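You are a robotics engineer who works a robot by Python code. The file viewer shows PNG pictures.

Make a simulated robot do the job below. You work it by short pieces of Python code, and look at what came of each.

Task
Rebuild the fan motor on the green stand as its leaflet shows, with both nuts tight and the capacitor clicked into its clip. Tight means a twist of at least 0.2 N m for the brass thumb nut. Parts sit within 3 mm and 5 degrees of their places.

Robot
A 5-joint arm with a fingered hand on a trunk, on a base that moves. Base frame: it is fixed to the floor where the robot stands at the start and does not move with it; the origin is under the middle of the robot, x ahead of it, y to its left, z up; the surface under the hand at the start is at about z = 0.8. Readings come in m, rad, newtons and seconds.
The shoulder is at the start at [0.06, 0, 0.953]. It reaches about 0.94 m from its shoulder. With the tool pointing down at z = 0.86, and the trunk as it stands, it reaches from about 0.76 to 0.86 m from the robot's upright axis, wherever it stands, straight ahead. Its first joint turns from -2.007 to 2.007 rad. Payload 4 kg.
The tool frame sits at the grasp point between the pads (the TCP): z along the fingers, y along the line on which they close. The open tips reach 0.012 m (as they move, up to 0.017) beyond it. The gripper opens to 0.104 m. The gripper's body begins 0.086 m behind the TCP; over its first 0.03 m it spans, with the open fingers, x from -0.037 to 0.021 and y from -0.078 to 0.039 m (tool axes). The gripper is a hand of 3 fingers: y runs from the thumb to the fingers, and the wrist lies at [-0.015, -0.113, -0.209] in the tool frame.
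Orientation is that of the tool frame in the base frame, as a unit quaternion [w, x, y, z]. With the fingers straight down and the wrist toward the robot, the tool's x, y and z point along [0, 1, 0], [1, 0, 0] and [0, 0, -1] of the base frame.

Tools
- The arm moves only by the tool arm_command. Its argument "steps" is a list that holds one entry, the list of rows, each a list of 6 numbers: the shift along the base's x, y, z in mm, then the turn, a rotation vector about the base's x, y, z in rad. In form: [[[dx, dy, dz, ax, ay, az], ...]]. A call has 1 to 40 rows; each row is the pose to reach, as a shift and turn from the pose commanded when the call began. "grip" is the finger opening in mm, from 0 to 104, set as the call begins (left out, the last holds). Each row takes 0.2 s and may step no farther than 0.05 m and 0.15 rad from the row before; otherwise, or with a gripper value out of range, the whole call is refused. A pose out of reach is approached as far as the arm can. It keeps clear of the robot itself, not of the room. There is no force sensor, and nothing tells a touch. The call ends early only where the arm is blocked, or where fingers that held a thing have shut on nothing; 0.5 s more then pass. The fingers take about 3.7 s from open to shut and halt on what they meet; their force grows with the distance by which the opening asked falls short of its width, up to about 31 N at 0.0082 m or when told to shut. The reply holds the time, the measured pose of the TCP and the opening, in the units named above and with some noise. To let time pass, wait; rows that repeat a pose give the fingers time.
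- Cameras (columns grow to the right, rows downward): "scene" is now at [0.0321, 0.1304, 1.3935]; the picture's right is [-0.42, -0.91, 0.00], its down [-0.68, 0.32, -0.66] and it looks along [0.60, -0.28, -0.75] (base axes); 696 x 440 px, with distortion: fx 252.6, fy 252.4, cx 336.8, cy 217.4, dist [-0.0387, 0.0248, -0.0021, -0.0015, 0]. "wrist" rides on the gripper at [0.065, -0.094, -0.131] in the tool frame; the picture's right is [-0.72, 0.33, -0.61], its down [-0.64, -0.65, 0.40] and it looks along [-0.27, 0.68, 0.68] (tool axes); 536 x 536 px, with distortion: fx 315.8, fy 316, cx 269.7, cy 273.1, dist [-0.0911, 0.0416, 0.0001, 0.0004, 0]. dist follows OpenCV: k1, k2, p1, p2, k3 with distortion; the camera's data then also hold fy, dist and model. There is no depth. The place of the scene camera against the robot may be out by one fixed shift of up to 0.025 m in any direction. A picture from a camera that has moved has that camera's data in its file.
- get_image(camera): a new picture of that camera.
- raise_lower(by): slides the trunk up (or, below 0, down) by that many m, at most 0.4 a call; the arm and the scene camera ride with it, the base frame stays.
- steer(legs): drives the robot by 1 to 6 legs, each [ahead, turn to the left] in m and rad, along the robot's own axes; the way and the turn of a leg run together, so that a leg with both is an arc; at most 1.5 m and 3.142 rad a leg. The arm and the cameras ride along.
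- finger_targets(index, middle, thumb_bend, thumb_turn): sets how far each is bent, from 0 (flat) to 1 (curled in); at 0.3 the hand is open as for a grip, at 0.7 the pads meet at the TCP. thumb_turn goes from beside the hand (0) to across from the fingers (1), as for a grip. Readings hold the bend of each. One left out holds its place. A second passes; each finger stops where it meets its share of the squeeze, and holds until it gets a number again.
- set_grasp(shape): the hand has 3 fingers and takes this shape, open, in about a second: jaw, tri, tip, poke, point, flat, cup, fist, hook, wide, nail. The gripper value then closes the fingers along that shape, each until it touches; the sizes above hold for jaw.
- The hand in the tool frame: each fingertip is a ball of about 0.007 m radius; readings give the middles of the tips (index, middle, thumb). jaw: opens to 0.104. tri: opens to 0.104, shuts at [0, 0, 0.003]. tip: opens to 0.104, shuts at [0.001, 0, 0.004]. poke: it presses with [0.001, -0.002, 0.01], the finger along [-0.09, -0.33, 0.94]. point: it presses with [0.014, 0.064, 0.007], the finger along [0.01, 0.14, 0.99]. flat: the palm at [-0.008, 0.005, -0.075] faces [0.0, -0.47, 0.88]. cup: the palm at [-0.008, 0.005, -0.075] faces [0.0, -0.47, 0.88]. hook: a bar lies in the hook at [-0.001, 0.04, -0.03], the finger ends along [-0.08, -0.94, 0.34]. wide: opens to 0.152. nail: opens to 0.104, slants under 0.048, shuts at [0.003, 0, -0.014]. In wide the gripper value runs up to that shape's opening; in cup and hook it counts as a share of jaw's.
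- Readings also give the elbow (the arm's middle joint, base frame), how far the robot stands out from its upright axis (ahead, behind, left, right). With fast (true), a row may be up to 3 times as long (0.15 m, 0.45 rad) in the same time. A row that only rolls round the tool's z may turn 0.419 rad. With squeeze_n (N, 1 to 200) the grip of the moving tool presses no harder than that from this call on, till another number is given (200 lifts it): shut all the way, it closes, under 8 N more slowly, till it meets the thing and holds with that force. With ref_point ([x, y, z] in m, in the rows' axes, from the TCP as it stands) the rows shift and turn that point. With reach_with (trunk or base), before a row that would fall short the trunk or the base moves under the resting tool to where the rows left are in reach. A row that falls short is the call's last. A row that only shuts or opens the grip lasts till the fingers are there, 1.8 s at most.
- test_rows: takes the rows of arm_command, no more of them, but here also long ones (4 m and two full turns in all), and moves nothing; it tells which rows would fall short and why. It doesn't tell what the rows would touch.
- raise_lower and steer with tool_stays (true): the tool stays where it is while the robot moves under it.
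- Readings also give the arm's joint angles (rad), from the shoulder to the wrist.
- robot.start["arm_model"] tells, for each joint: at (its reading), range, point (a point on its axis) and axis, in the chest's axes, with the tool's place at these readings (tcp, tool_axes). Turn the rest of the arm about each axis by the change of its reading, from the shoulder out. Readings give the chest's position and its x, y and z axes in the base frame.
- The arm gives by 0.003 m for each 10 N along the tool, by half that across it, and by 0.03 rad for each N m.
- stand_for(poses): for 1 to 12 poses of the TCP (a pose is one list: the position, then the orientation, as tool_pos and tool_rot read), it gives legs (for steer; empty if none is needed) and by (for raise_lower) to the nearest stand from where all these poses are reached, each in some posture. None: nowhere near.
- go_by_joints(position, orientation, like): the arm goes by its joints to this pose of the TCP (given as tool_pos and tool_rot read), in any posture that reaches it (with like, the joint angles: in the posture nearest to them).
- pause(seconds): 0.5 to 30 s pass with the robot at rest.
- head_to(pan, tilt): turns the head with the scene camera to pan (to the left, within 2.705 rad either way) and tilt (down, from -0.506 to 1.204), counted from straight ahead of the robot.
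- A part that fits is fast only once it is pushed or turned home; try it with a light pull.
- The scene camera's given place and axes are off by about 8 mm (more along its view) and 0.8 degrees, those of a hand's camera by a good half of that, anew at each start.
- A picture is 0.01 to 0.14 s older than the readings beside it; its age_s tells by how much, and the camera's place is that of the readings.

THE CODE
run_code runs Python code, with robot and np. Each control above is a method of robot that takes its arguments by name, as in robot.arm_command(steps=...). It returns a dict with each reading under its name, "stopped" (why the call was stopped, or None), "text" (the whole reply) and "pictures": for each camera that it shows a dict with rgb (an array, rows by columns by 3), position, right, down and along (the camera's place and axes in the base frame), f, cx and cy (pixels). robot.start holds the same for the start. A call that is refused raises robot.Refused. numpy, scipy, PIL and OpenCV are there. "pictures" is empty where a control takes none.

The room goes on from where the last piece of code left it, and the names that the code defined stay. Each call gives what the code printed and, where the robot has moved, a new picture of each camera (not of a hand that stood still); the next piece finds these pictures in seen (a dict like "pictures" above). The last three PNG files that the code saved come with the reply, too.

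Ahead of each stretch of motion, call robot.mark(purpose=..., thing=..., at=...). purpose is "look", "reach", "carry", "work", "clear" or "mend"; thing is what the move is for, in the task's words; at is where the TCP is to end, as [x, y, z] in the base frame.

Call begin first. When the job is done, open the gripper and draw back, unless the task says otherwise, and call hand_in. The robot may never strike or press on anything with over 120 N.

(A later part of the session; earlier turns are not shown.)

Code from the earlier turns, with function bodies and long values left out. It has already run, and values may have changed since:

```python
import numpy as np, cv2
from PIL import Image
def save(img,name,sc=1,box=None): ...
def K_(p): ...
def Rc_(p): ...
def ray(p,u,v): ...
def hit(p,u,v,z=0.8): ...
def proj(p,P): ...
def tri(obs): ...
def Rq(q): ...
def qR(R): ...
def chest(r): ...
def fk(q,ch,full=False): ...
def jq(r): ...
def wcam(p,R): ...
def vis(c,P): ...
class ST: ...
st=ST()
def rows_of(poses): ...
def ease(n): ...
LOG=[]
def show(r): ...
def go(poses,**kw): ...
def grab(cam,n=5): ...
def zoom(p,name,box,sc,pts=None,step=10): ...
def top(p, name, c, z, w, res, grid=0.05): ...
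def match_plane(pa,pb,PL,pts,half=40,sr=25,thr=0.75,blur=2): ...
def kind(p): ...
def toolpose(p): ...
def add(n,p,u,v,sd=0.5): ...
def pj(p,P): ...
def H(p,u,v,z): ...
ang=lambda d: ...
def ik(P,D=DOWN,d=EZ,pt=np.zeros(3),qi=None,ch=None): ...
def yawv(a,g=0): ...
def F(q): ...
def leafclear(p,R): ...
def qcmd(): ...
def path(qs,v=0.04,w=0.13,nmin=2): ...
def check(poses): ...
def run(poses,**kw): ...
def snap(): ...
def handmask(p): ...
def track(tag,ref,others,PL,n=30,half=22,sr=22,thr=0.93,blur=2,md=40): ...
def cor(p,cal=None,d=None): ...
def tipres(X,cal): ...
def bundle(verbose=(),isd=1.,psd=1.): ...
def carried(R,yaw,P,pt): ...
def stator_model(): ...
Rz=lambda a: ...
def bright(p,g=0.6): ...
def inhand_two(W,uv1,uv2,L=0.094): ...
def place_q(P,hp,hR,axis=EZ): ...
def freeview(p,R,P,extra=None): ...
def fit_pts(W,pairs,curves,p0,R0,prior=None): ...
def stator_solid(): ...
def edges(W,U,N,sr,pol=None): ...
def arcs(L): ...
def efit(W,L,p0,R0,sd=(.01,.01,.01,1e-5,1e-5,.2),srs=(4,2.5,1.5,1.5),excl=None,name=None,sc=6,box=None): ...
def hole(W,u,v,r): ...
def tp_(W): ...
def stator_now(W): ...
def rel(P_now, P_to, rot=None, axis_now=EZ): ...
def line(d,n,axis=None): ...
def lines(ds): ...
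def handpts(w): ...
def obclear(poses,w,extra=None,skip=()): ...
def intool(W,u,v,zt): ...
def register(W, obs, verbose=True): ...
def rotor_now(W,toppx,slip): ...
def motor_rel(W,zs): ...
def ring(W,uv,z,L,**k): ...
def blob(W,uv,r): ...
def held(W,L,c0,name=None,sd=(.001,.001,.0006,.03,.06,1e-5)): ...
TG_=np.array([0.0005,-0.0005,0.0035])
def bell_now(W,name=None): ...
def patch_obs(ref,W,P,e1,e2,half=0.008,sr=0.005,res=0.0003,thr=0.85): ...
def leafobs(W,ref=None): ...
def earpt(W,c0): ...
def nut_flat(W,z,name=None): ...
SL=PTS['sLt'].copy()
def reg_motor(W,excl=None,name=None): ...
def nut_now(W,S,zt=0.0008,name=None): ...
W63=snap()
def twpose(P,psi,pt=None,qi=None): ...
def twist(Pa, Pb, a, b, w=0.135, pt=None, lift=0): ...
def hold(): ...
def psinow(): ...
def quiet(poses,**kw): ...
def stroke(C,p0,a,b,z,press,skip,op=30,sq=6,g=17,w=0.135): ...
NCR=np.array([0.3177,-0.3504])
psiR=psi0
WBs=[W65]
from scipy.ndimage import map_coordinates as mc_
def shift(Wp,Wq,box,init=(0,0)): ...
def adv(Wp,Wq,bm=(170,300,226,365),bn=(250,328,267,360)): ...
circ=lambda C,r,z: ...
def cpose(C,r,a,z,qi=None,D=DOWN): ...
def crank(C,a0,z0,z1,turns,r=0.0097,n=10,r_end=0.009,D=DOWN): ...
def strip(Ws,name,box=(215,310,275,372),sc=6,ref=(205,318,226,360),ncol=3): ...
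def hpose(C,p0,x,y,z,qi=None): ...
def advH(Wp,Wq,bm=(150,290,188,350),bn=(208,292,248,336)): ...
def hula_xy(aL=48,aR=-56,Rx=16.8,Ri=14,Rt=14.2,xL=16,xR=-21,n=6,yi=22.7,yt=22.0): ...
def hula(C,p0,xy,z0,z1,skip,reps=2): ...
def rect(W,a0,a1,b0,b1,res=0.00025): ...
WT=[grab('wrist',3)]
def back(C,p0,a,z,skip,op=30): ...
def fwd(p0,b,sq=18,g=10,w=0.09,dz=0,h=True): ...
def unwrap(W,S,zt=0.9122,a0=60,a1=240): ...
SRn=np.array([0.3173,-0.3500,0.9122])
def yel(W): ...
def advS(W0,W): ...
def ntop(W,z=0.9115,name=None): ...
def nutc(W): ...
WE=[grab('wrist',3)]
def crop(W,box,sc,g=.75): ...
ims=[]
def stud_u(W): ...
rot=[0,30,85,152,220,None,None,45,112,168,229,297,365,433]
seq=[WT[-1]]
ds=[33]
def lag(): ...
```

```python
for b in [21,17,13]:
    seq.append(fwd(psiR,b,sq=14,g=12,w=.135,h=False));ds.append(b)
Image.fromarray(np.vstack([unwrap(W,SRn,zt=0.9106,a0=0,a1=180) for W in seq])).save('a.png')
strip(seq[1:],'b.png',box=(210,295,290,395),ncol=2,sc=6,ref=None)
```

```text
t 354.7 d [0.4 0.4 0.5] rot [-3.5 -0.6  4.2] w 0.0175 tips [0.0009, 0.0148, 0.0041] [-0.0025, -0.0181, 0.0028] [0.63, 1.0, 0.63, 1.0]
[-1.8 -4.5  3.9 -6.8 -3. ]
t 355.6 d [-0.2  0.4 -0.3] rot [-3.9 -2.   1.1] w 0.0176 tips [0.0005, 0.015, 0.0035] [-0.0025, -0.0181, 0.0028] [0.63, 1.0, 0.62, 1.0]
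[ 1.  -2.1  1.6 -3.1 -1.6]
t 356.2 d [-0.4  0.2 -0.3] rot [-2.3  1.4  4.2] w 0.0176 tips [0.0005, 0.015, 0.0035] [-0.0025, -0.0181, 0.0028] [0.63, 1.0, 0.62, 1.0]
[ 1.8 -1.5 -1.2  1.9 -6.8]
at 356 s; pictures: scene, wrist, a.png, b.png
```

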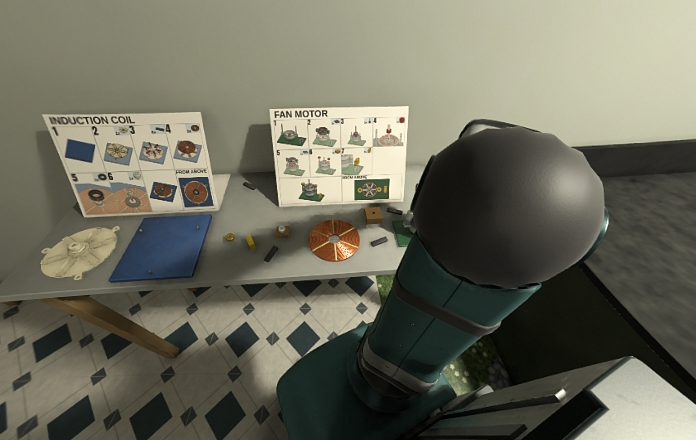

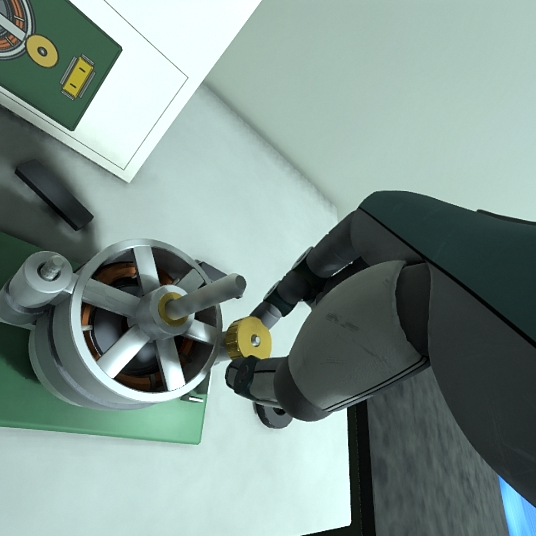

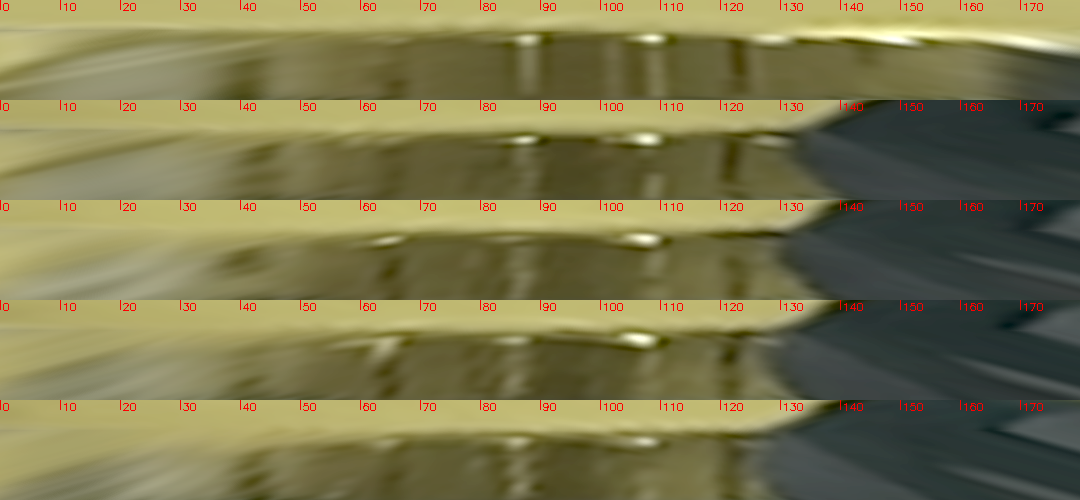

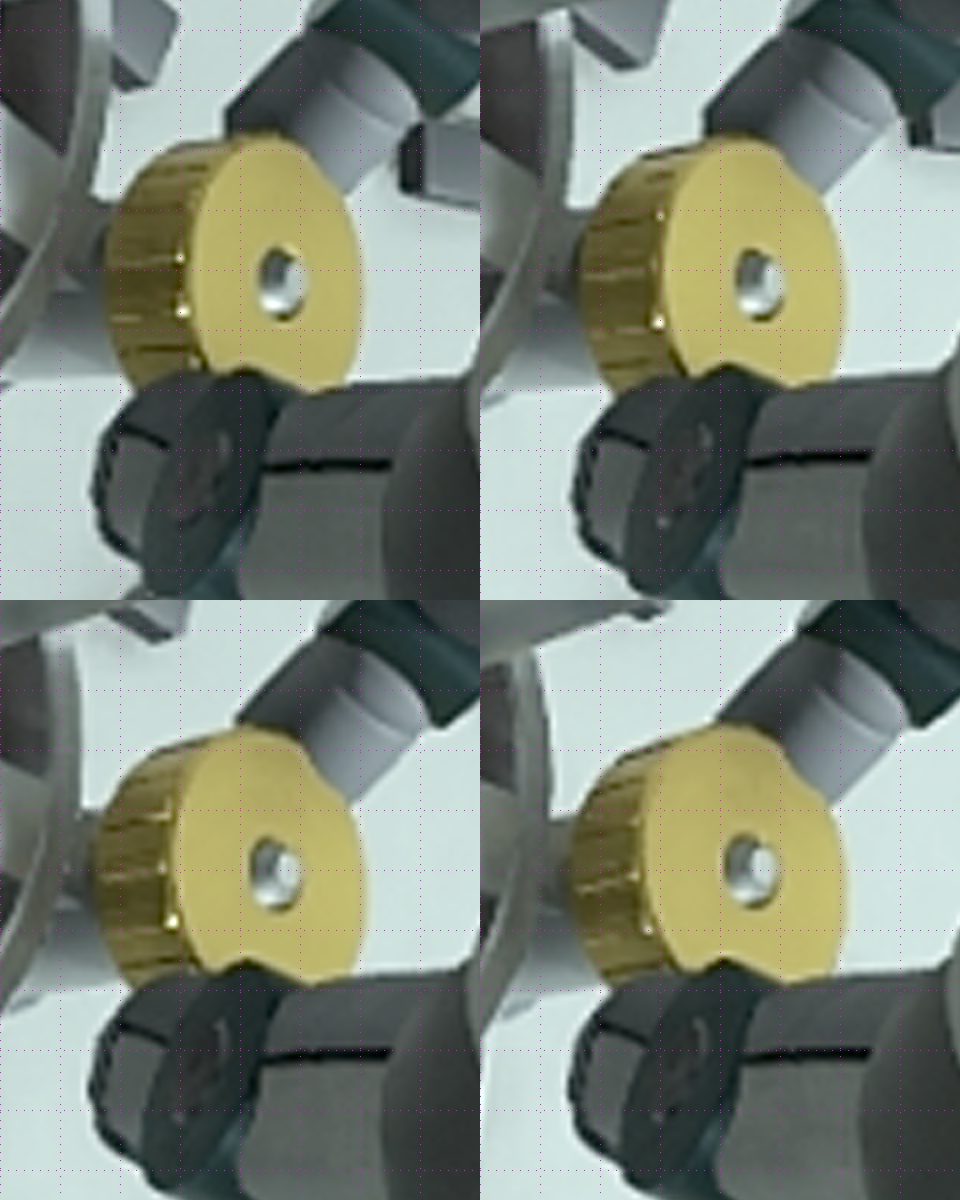

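```python
seq=seq[-1:]
for k,b in enumerate([7,1,-5]):
    seq.append(fwd(psiR,b,sq=31,g=0,w=.135,h=(k==0),dz=-0.0003*(k==0)))
    if st.r['width']<0.012: break
Image.fromarray(np.vstack([unwrap(W,SRn,zt=0.9106,a0=0,a1=180) for W in seq])).save('a.png')
strip(seq,'b.png',box=(210,295,290,395),ncol=2,sc=6,ref=None)
```

```text
t 357.2 d [-0.3  0.3 -0. ] rot [-3.3  0.4  3.2] w 0.0138 tips [0.0005, 0.015, 0.0035] [-0.0045, -0.017, 0.0029] [0.64, 1.0, 0.63, 1.0]
[ 1.7 -1.   0.2 -2.4 -3.2]
t 357.9 d [-0.1 -1.7  1.1] rot [-2.9 -0.6 -1.1] w 0.0137 tips [0.0005, 0.015, 0.0035] [-0.0033, -0.0161, 0.0025] [0.63, 1.0, 0.63, 1.0]
[ 1.3 -2.8  0.5 -0.3 -0.5]
t 358.6 d [-1.3  0.5  0.3] rot [-0.5  3.5 -0.2] w 0.0136 tips [0.0005, 0.015, 0.0035] [-0.0033, -0.0161, 0.0025] [0.63, 1.0, 0.63, 1.0]
[ 2.3 -1.3  0.1  4.1 -4.2]
at 359 s; pictures: scene, wrist, a.png, b.png
```

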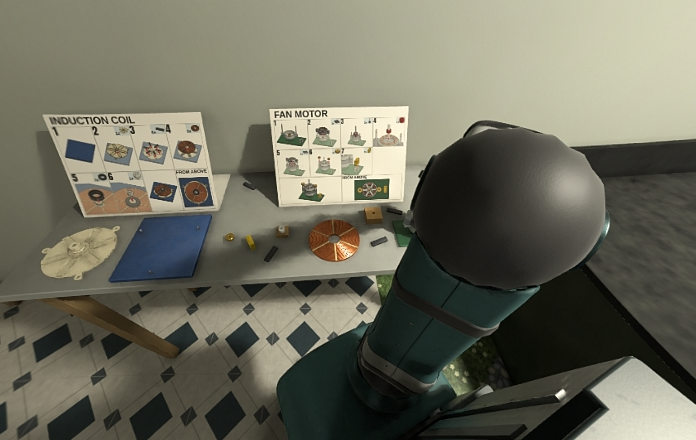

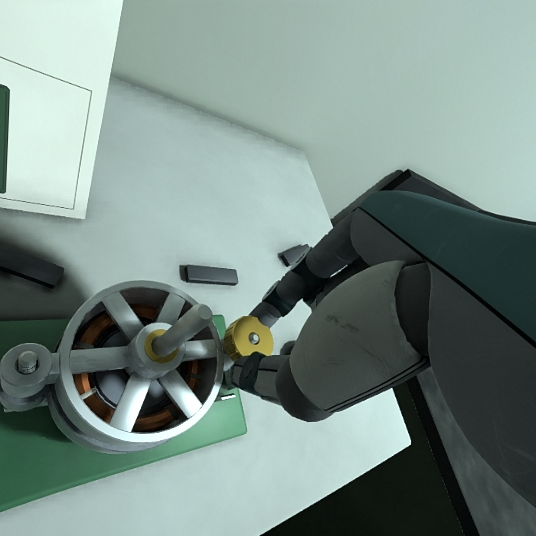

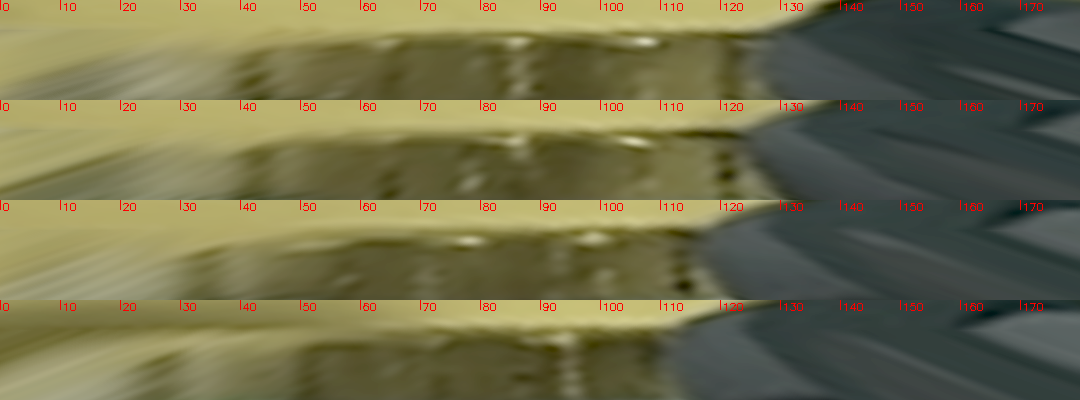

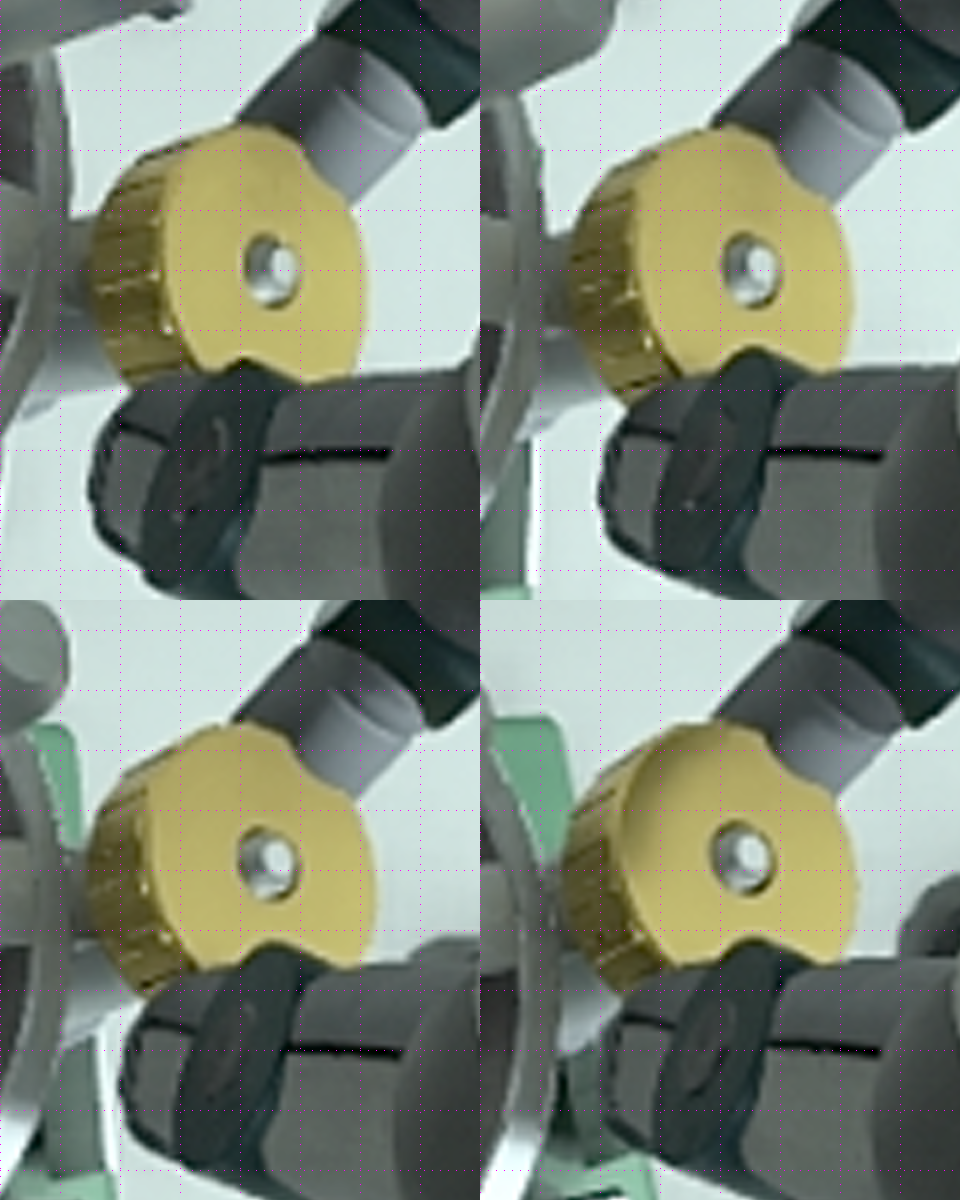

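```python
seq=seq[-1:]
for k,b in enumerate([-13,-21,-29]):
    seq.append(fwd(psiR,b,sq=31,g=0,w=.135,h=False))
    if st.r['width']<0.011: break
Image.fromarray(np.vstack([unwrap(W,SRn,zt=0.9106,a0=0,a1=180) for W in seq])).save('a.png')
strip(seq,'b.png',box=(210,295,290,395),ncol=2,sc=6,ref=None)
```

```text
t 359.6 d [ 3.6 -4.4 -1.1] rot [-3.4 -1.6  0.8] w 0.0115 tips [0.0005, 0.0091, 0.0013] [0.0121, 0.0172, -0.012] [0.7, 1.0, 0.8, 0.99]
[ -1.9  18.7 -15.   -5.3   1.6]
t 362.2 d [ 4.  -6.2  4.4] rot [-9.8 -9.3  2.4] w 0.0059 tips [0.0043, 0.0082, 0.0042] [0.0104, 0.0028, -0.0031] [0.69, 1.0, 0.74, 0.97]
t: 362.2
tool_pos: [0.3205, -0.3574, 0.9137]
tool_rot: [-0.01, 0.984, 0.117, 0.134]
width: 0.0059
shape: tip
bend: [0.69, 1.0, 0.74, 0.97]
fingertips: [[0.0043, 0.0082, 0.0042], [-0.0077, -0.001, -0.0613], [0.0104, 0.0028, -0.0031]]
joint angles: [1.004, -0.099, 0.0, 2.32, 0.0, 0.218, 0.424]
elbow: [0.0629, -0.0055, 1.2941]
joints allow a turn about the tool's z of: [0.0, 0.0]
trunk travel left (down, up): [-0.466, 0.524]
robot x, y, heading: [0.0006, 0.0033, 0.004]
stands out: [0.343, 0.286, 0.326, 0.407]
chest position: [0.0001, -0.001, 0.9538]
chest axes: [[1.0, 0.0004, -0.0005], [-0.0004, 1.0, 0.0001], [0.0005, -0.0001, 1.0]]
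head pan, tilt: [-0.433, 0.852]
stopped in row 3: the held thing left the tool; the commanded pose is now the measured one
Traceback (most recent call last):
  File "code138", line 3, in <module>
    seq.append(fwd(psiR,b,sq=31,g=0,w=.135,h=False))
               ~~~^^^^^^^^^^^^^^^^^^^^^^^^^^^^^^^^^
  File "code115", line 9, in fwd
    quiet(ps,grip=g,squeeze_n=sq);print(np.round((jq(st.r)-qcmd())*1e3,1));return grab('wrist',3)
    ~~~~~^^^^^^^^^^^^^^^^^^^^^^^^
  File "code98", line 6, in quiet
    if r['stopped'] or 'short' in r['text']: print(r['text']);raise RuntimeError('stopped')
                                                              ^^^^^^^^^^^^^^^^^^^^^^^^^^^^^
RuntimeError: stopped
at 362 s; pictures: scene, wrist
```

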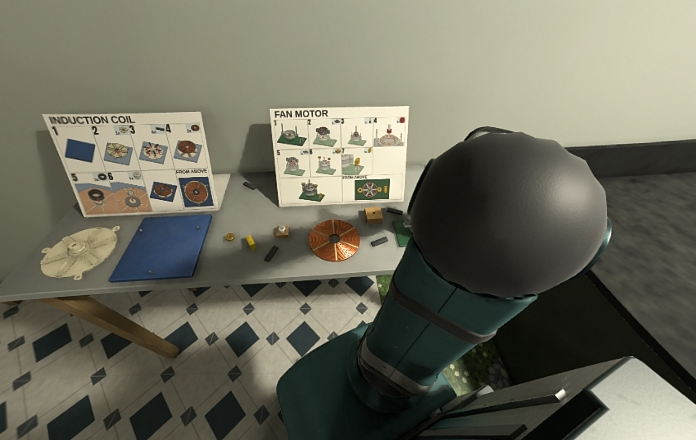

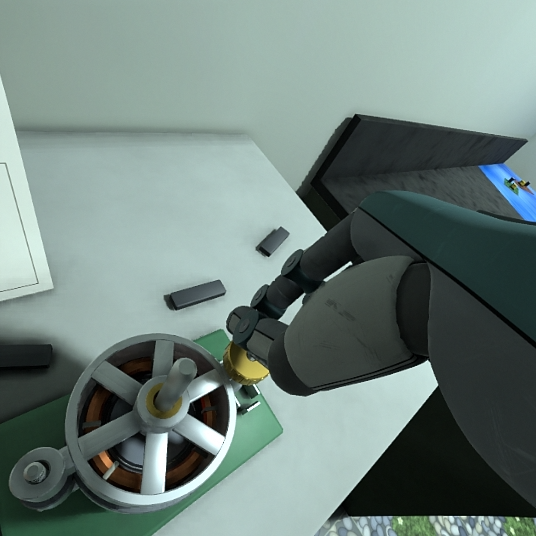

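```python
zoom(seq[-1],'a.png',(200,280,310,390),9);zoom(seen['wrist'],'b.png',(200,280,310,390),9)
pw,Rw=toolpose(seen['wrist']);pm=np.array(st.r['tool_pos']);pj_,Rj=F(jq(st.r));print(pm,pw,pj_)
```

```text
[ 0.3205 -0.3574  0.9137] [ 0.3222 -0.3566  0.9141] [ 0.3208 -0.3576  0.9137]
at 362 s; pictures: a.png, b.png
```

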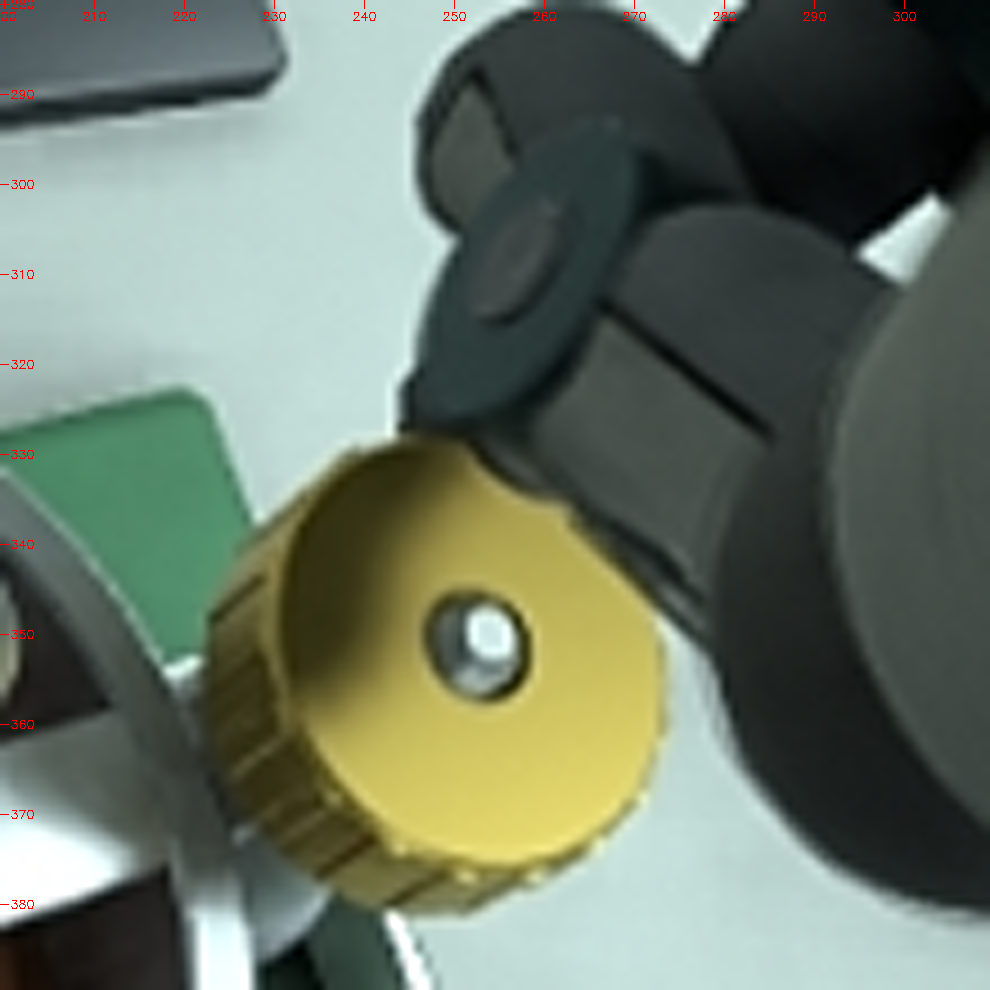

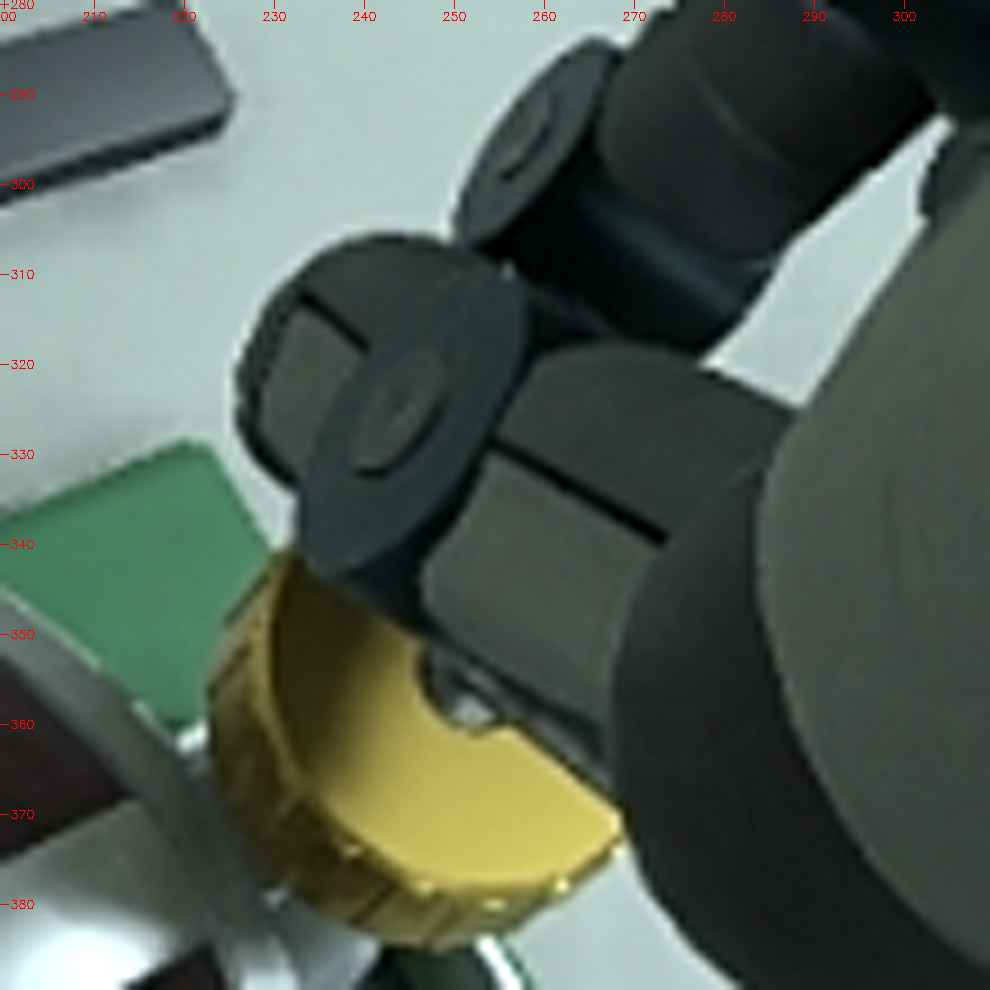

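```python
st.p=(pm+2*pj_+pw)/4-np.array([-0.5,0.6,0.4])*1e-3;st.R=Rj
q=qcmd();P0=st.p+st.R@TG_;print(P0,psinow()-psiR)
def tp(P,psi): return F(twpose(np.array(P),psi,None,qcmd()))
a0=psinow()
ps=[tp(P0+[0.001,-0.001,0.007],a0),tp(P0+[0.001,-0.001,0.013],a0+2)]+[tp(np.r_[P0[:2]+(NCR-P0[:2])*s,0.923],a0+2+(psiR-a0-2)*s) for s in(.2,.45,.7,.9)]+[tp(np.r_[NCR,z],psiR) for z in(0.920,0.913,0.908,0.9058)]
robot.mark(purpose='mend',thing='brass thumb nut',at=list(map(float,ps[-1][0])))
quiet(ps,grip=34,squeeze_n=31);W70=snap();print(np.round((jq(st.r)-qcmd())*1e3,1))
zoom(W70,'b.png',(200,290,305,395),10,pj(cor(W70),np.array([SRn])))
```

```text
[ 0.3228 -0.3571  0.9101] -21.017640161199424
t 364.6 d [-1.9  2.1 -1.1] rot [-0.4  1.7 -0.1] w 0.0321 tips [-0.0002, 0.0245, 0.0052] [-0.001, -0.0266, 0.0021] [0.55, 0.93, 0.57, 1.0]
pic 71 true-cmd mm [-1.5829  3.0366 -0.816 ] rot [0.0012 0.0002 0.0004]
[ 0.7 -6.9  7.2  2.1 -2.2]
at 365 s; pictures: scene, wrist, b.png
```

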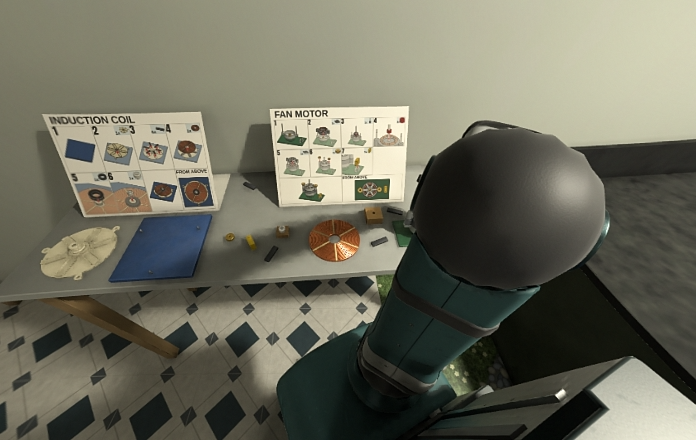

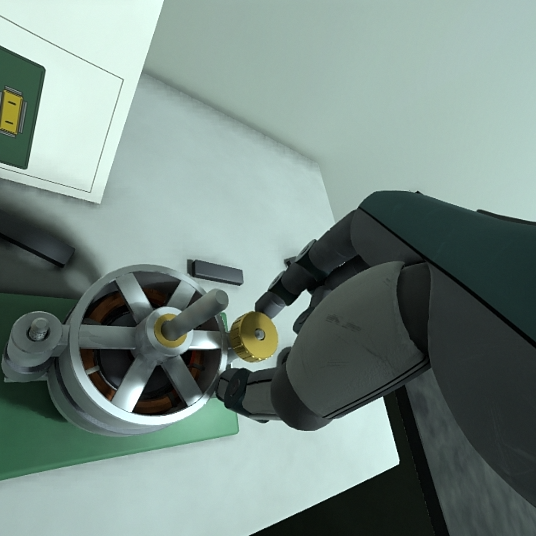

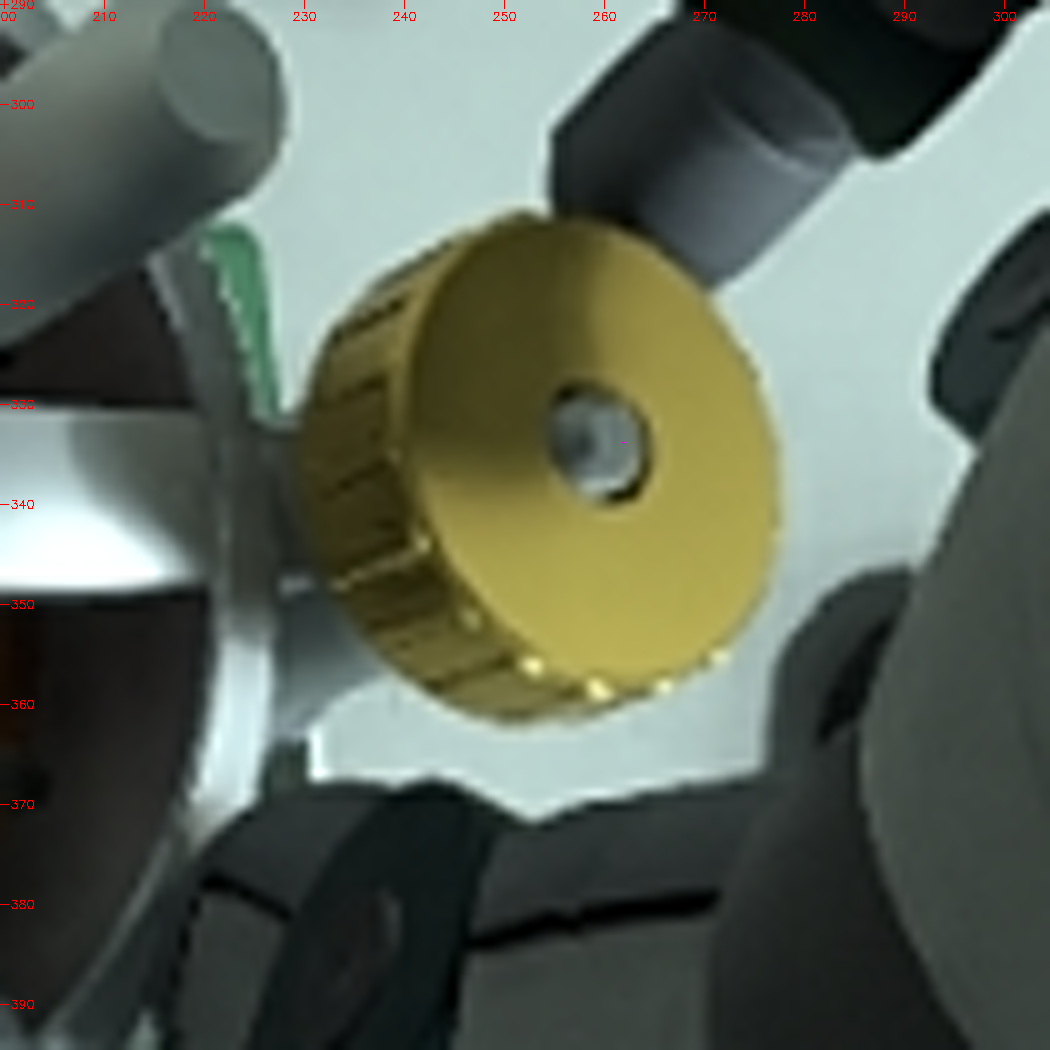

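```python
D0=np.array([-0.5,0.6,0.4])*1e-3
def meas(W=None):
    a=[np.array(st.r['tool_pos']),F(jq(st.r))[0]]+([toolpose(W)[0]] if W else []);return np.array(a)
print((meas(W70)-st.p)*1e3)
st.p=meas(W70).mean(0)-D0
def push(C,p0,pts,z,label=''):
    q=qcmd();ps=[hpose(C,p0,x,y,z,q) for x,y in pts];robot.mark(purpose='work',thing='brass thumb nut',at=list(map(float,ps[-1][0])));quiet(ps);W=grab('wrist',3)
    dd=(meas(W)-st.p-D0)@st.R*1e3;print('   give in tool axes mm',np.round(dd,1).tolist(),'mean',np.round(dd.mean(0),2));return W
seq=[W70]
seq.append(push(NCR,psiR,[(1,-6),(2,-10),(2,-14),(2,-17)],0.9056))
seq.append(push(NCR,psiR,[(0,-17),(-2,-17)],0.9056))
seq.append(push(NCR,psiR,[(-4,-17.3),(-5.5,-17.6)],0.9056))
Image.fromarray(np.vstack([unwrap(W,SRn,zt=0.9106,a0=40,a1=220) for W in seq])).save('a.png')
strip(seq,'b.png',box=(220,280,305,375),ncol=2,sc=6,ref=None)
```

```text
[[-1.8699  2.0944 -1.1001]
 [-1.9903  2.1979 -0.3085]
 [-1.5829  3.0366 -0.816 ]]
t 365.8 d [ 0.2 -1.3  1. ] rot [-3.9  2.3  1.8] w 0.0404 tips [0.0001, 0.0305, 0.0036] [-0.0004, -0.0249, 0.0029] [0.5, 0.93, 0.57, 1.0]
   give in tool axes mm [[-0.5, 1.9, -0.6], [-0.4, 1.9, 0.5], [-0.0, 2.6, 0.5]] mean [-0.3   2.14  0.13]
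t 367.2 d [ 1.7 -3.3 -0.5] rot [-5.4  0.9  1.8] w 0.0359 tips [-0.0005, 0.0269, 0.0049] [-0.0004, -0.0249, 0.0029] [0.54, 0.93, 0.57, 1.0]
   give in tool axes mm [[-0.4, 4.5, 0.9], [-0.7, 5.4, -0.6], [1.1, 5.1, -0.2]] mean [-0.02  4.99  0.04]
t 368.1 d [ 4.2 -3.6 -0.3] rot [-3.3 -1.2  1.8] w 0.0357 tips [-0.0001, 0.0259, 0.0045] [-0.0004, -0.0249, 0.0029] [0.55, 0.93, 0.57, 1.0]
   give in tool axes mm [[1.5, 6.1, 0.7], [-0.1, 6.5, 0.1], [0.5, 6.7, 0.0]] mean [0.65 6.42 0.26]
at 368 s; pictures: scene, wrist, a.png, b.png
```

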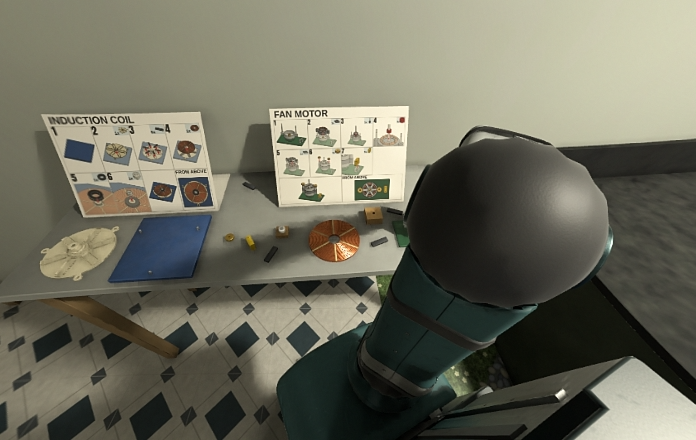

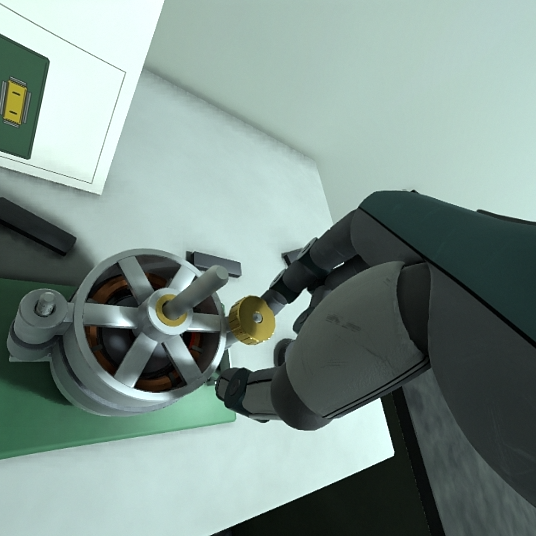

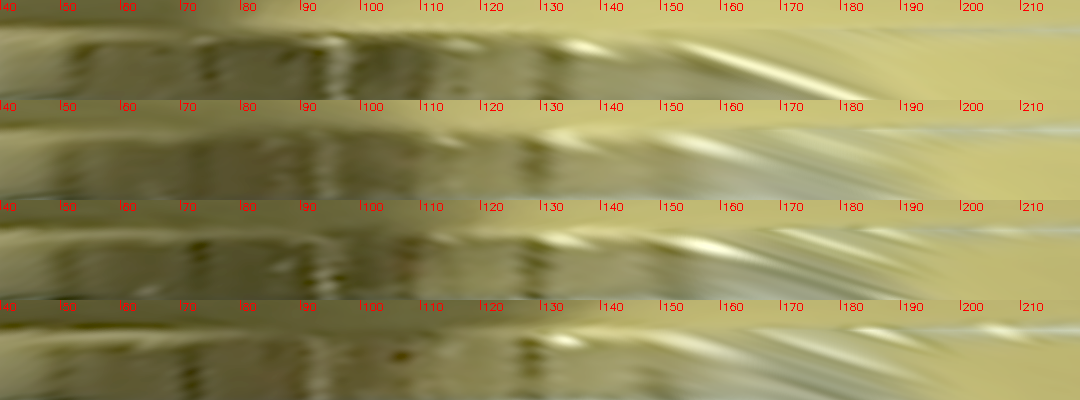

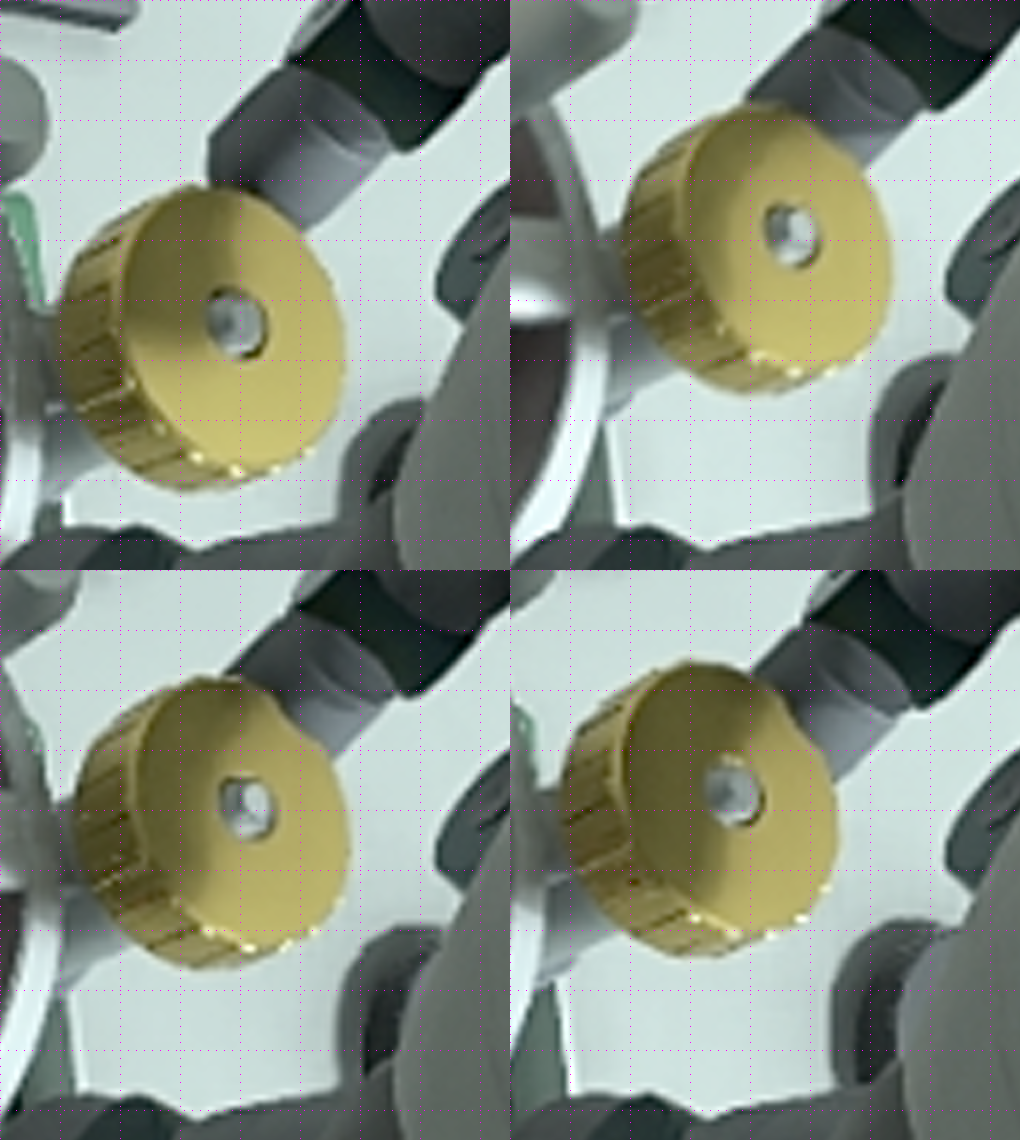

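```python
seq=seq[-1:]
seq.append(push(NCR,psiR,[(-7,-17.8)],0.9056))
seq.append(push(NCR,psiR,[(-8.5,-18.1)],0.9056))
Image.fromarray(np.vstack([unwrap(W,SRn,zt=0.9106,a0=40,a1=220) for W in seq])).save('a.png')
strip(seq,'b.png',box=(215,275,300,350),ncol=2,sc=6,ref=None)
```

```text
t 368.9 d [ 2.1 -4.2  0.1] rot [-1.7 -3.4 -0.7] w 0.0349 tips [-0.0011, 0.0236, 0.0031] [-0.0004, -0.0249, 0.0029] [0.56, 0.93, 0.57, 1.0]
   give in tool axes mm [[-0.5, 5.4, 0.3], [-1.7, 6.1, 0.2], [-0.6, 5.4, -0.3]] mean [-0.93  5.62  0.09]
t 369.6 d [-3.7 -6.3  1.7] rot [  1.1   1.1 -12.8] w 0.0308 tips [0.0002, 0.0165, 0.0032] [-0.0004, -0.0249, 0.0029] [0.63, 0.93, 0.57, 1.0]
   give in tool axes mm [[-6.5, 3.9, -1.2], [-6.5, 4.1, 0.3], [-5.8, 3.5, -1.5]] mean [-6.27  3.85 -0.79]
at 370 s; pictures: scene, wrist, a.png, b.png
```

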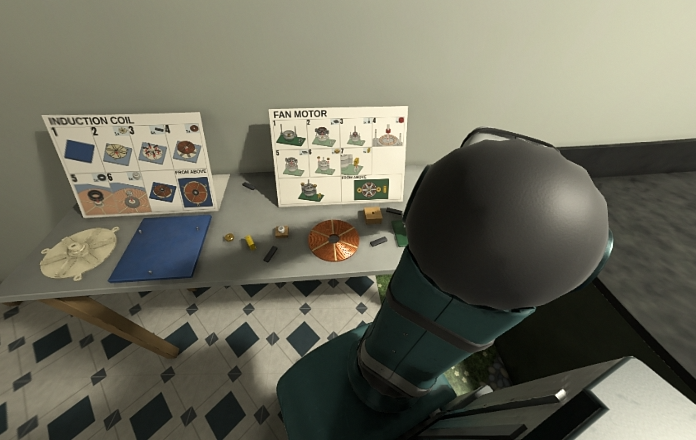

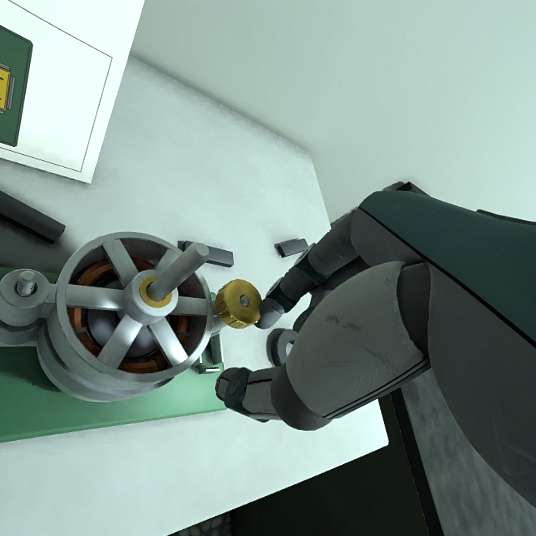

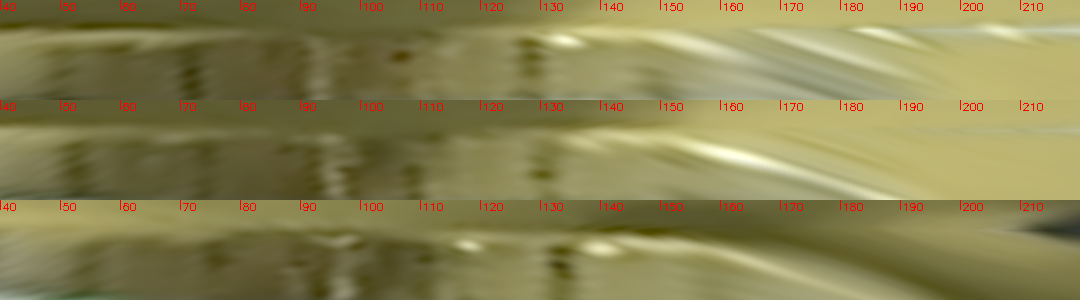

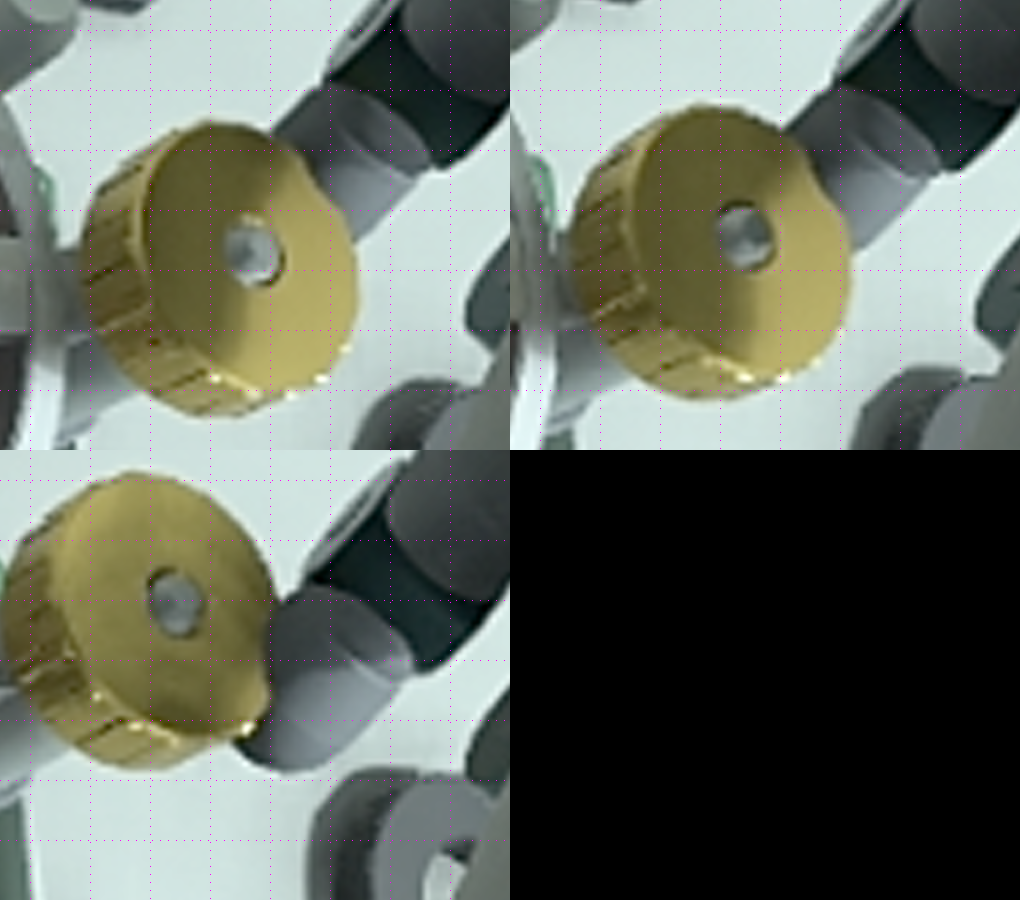

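```python
q=qcmd();ZT=0.9050
ps=[hpose(NCR,psiR+d_,x,y,z,q) for d_,x,y,z in[(0,-15,-16,.9056),(0,-21,-12,.9056),(2,-21,-3,.9056),(8,-15,2,.9054),(14,-8,2,.9052),(19,-2,1,ZT),(22,1,0,ZT)]]
robot.mark(purpose='work',thing='brass thumb nut',at=list(map(float,ps[-1][0])));quiet(ps,grip=30);TT=[grab('wrist',3)]
def tight(C,p0,a,b,z,xo=(1,1),g=11,sq=31,n=5):
    q=qcmd();ps=hold()+[hpose(C,p0+a+(b-a)*s,xo[0]+(xo[1]-xo[0])*s,0,z,q) for s in np.arange(1,n+1)/n]
    robot.mark(purpose='work',thing='brass thumb nut',at=list(map(float,ps[-1][0])));quiet(ps,grip=g,squeeze_n=sq);W=grab('wrist',3)
    dd=(meas(W)-st.p-D0)@st.R*1e3;print('   give in tool axes mm',np.round(dd.mean(0),2));return W
def reset(C,p0,a,z,x0,x1,n=5):
    q=qcmd();b=psinow()-p0;ps=hold()+[hpose(C,p0+b+(a-b)*s,x0+(x1-x0)*s,0,z,q) for s in np.arange(1,n+1)/n]
    robot.mark(purpose='work',thing='brass thumb nut',at=list(map(float,ps[-1][0])));quiet(ps,grip=30);return grab('wrist',3)
TT.append(tight(NCR,psiR,22,-6,ZT));TT.append(reset(NCR,psiR,22,ZT,1,1))
Image.fromarray(np.vstack([unwrap(W,SRn,zt=0.9106,a0=20,a1=200) for W in TT])).save('a.png')
strip(TT,'b.png',box=(215,295,295,395),ncol=3,sc=5,ref=None)
```

```text
t 371.4 d [-1.7 -0.1 -1.4] rot [0.4 7.9 0. ] w 0.0306 tips [-0.0012, 0.0223, 0.0035] [0.0004, -0.0218, 0.003] [0.58, 0.93, 0.58, 1.0]
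t 373.7 d [1.9 2.1 0.2] rot [-3.2 -2.8  2.5] w 0.0153 tips [0.0027, 0.0134, 0.0038] [0.0003, -0.017, 0.0027] [0.64, 1.0, 0.62, 1.0]
   give in tool axes mm [ 2.9  -0.58  0.87]
t 375.9 d [-1.2  1.3  0.3] rot [-3.4 -0.1  1.2] w 0.0292 tips [0.0012, 0.0217, 0.0051] [-0.0005, -0.0228, 0.003] [0.58, 0.93, 0.58, 1.0]
at 376 s; pictures: scene, wrist, a.png, b.png
```

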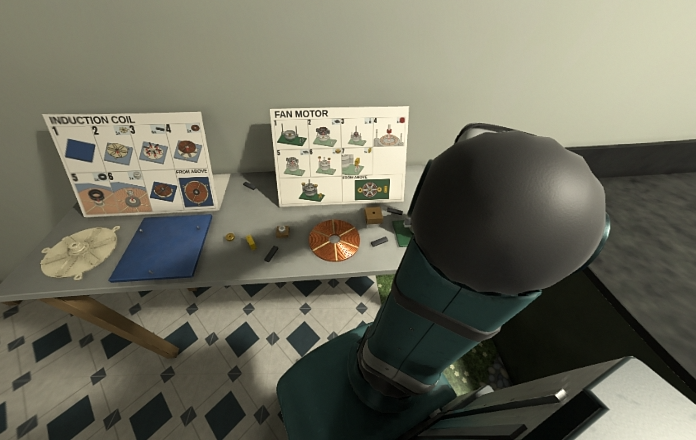

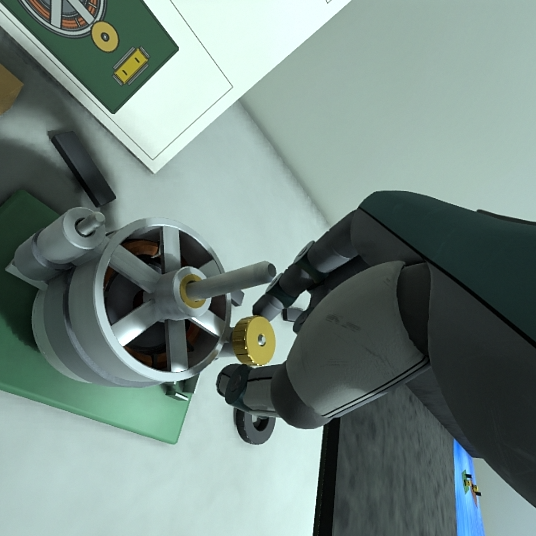

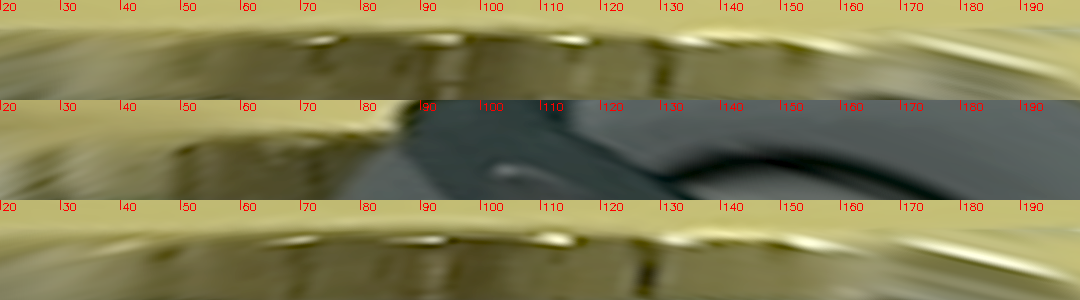

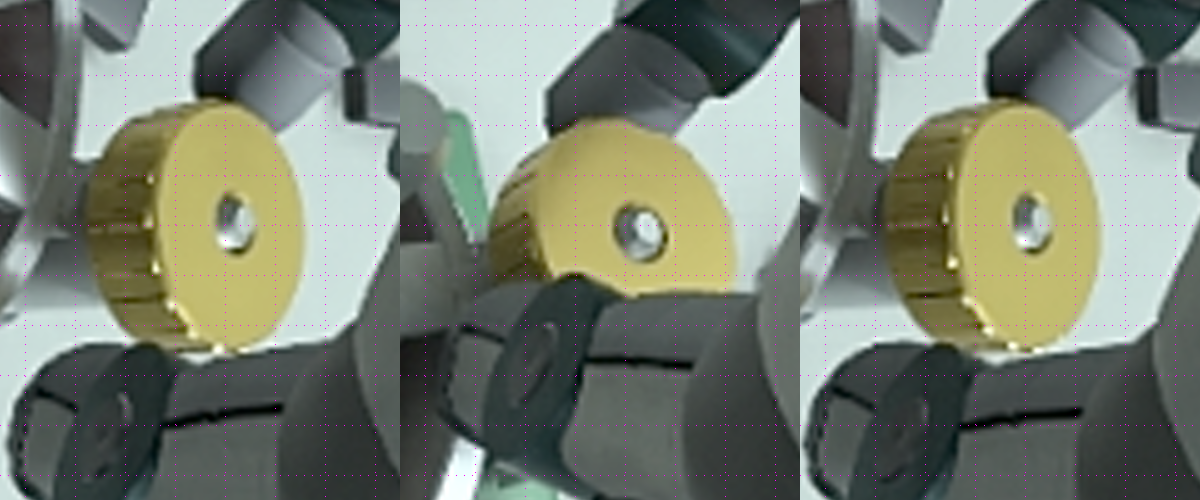

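```python
seq=[TT[-1]]
seq.append(tight(NCR,psiR,22,14,ZT,xo=(0,0),g=14,sq=10,n=2))
seq.append(fwd(psiR,6,sq=10,g=14,w=.135,h=False))
Image.fromarray(np.vstack([unwrap(W,SRn,zt=0.9106,a0=20,a1=200) for W in seq])).save('a.png')
strip(seq,'b.png',box=(215,295,295,395),ncol=3,sc=5,ref=None)
```

```text
t 377.6 d [-0.1  1.5  0.9] rot [-0.7  1.2  4.6] w 0.0208 tips [0.0003, 0.0153, 0.0041] [-0.0014, -0.0178, 0.002] [0.63, 0.99, 0.62, 1.0]
   give in tool axes mm [ 1.05 -0.08  0.27]
t 378.6 d [0.6 1.4 0.9] rot [1.2 0.3 3.4] w 0.0205 tips [0.0003, 0.0153, 0.0041] [-0.0025, -0.0184, 0.0038] [0.63, 1.0, 0.62, 1.0]
[-4.4 -3.1  3.6 -2.4 -2. ]
at 379 s; pictures: scene, wrist, a.png, b.png
```

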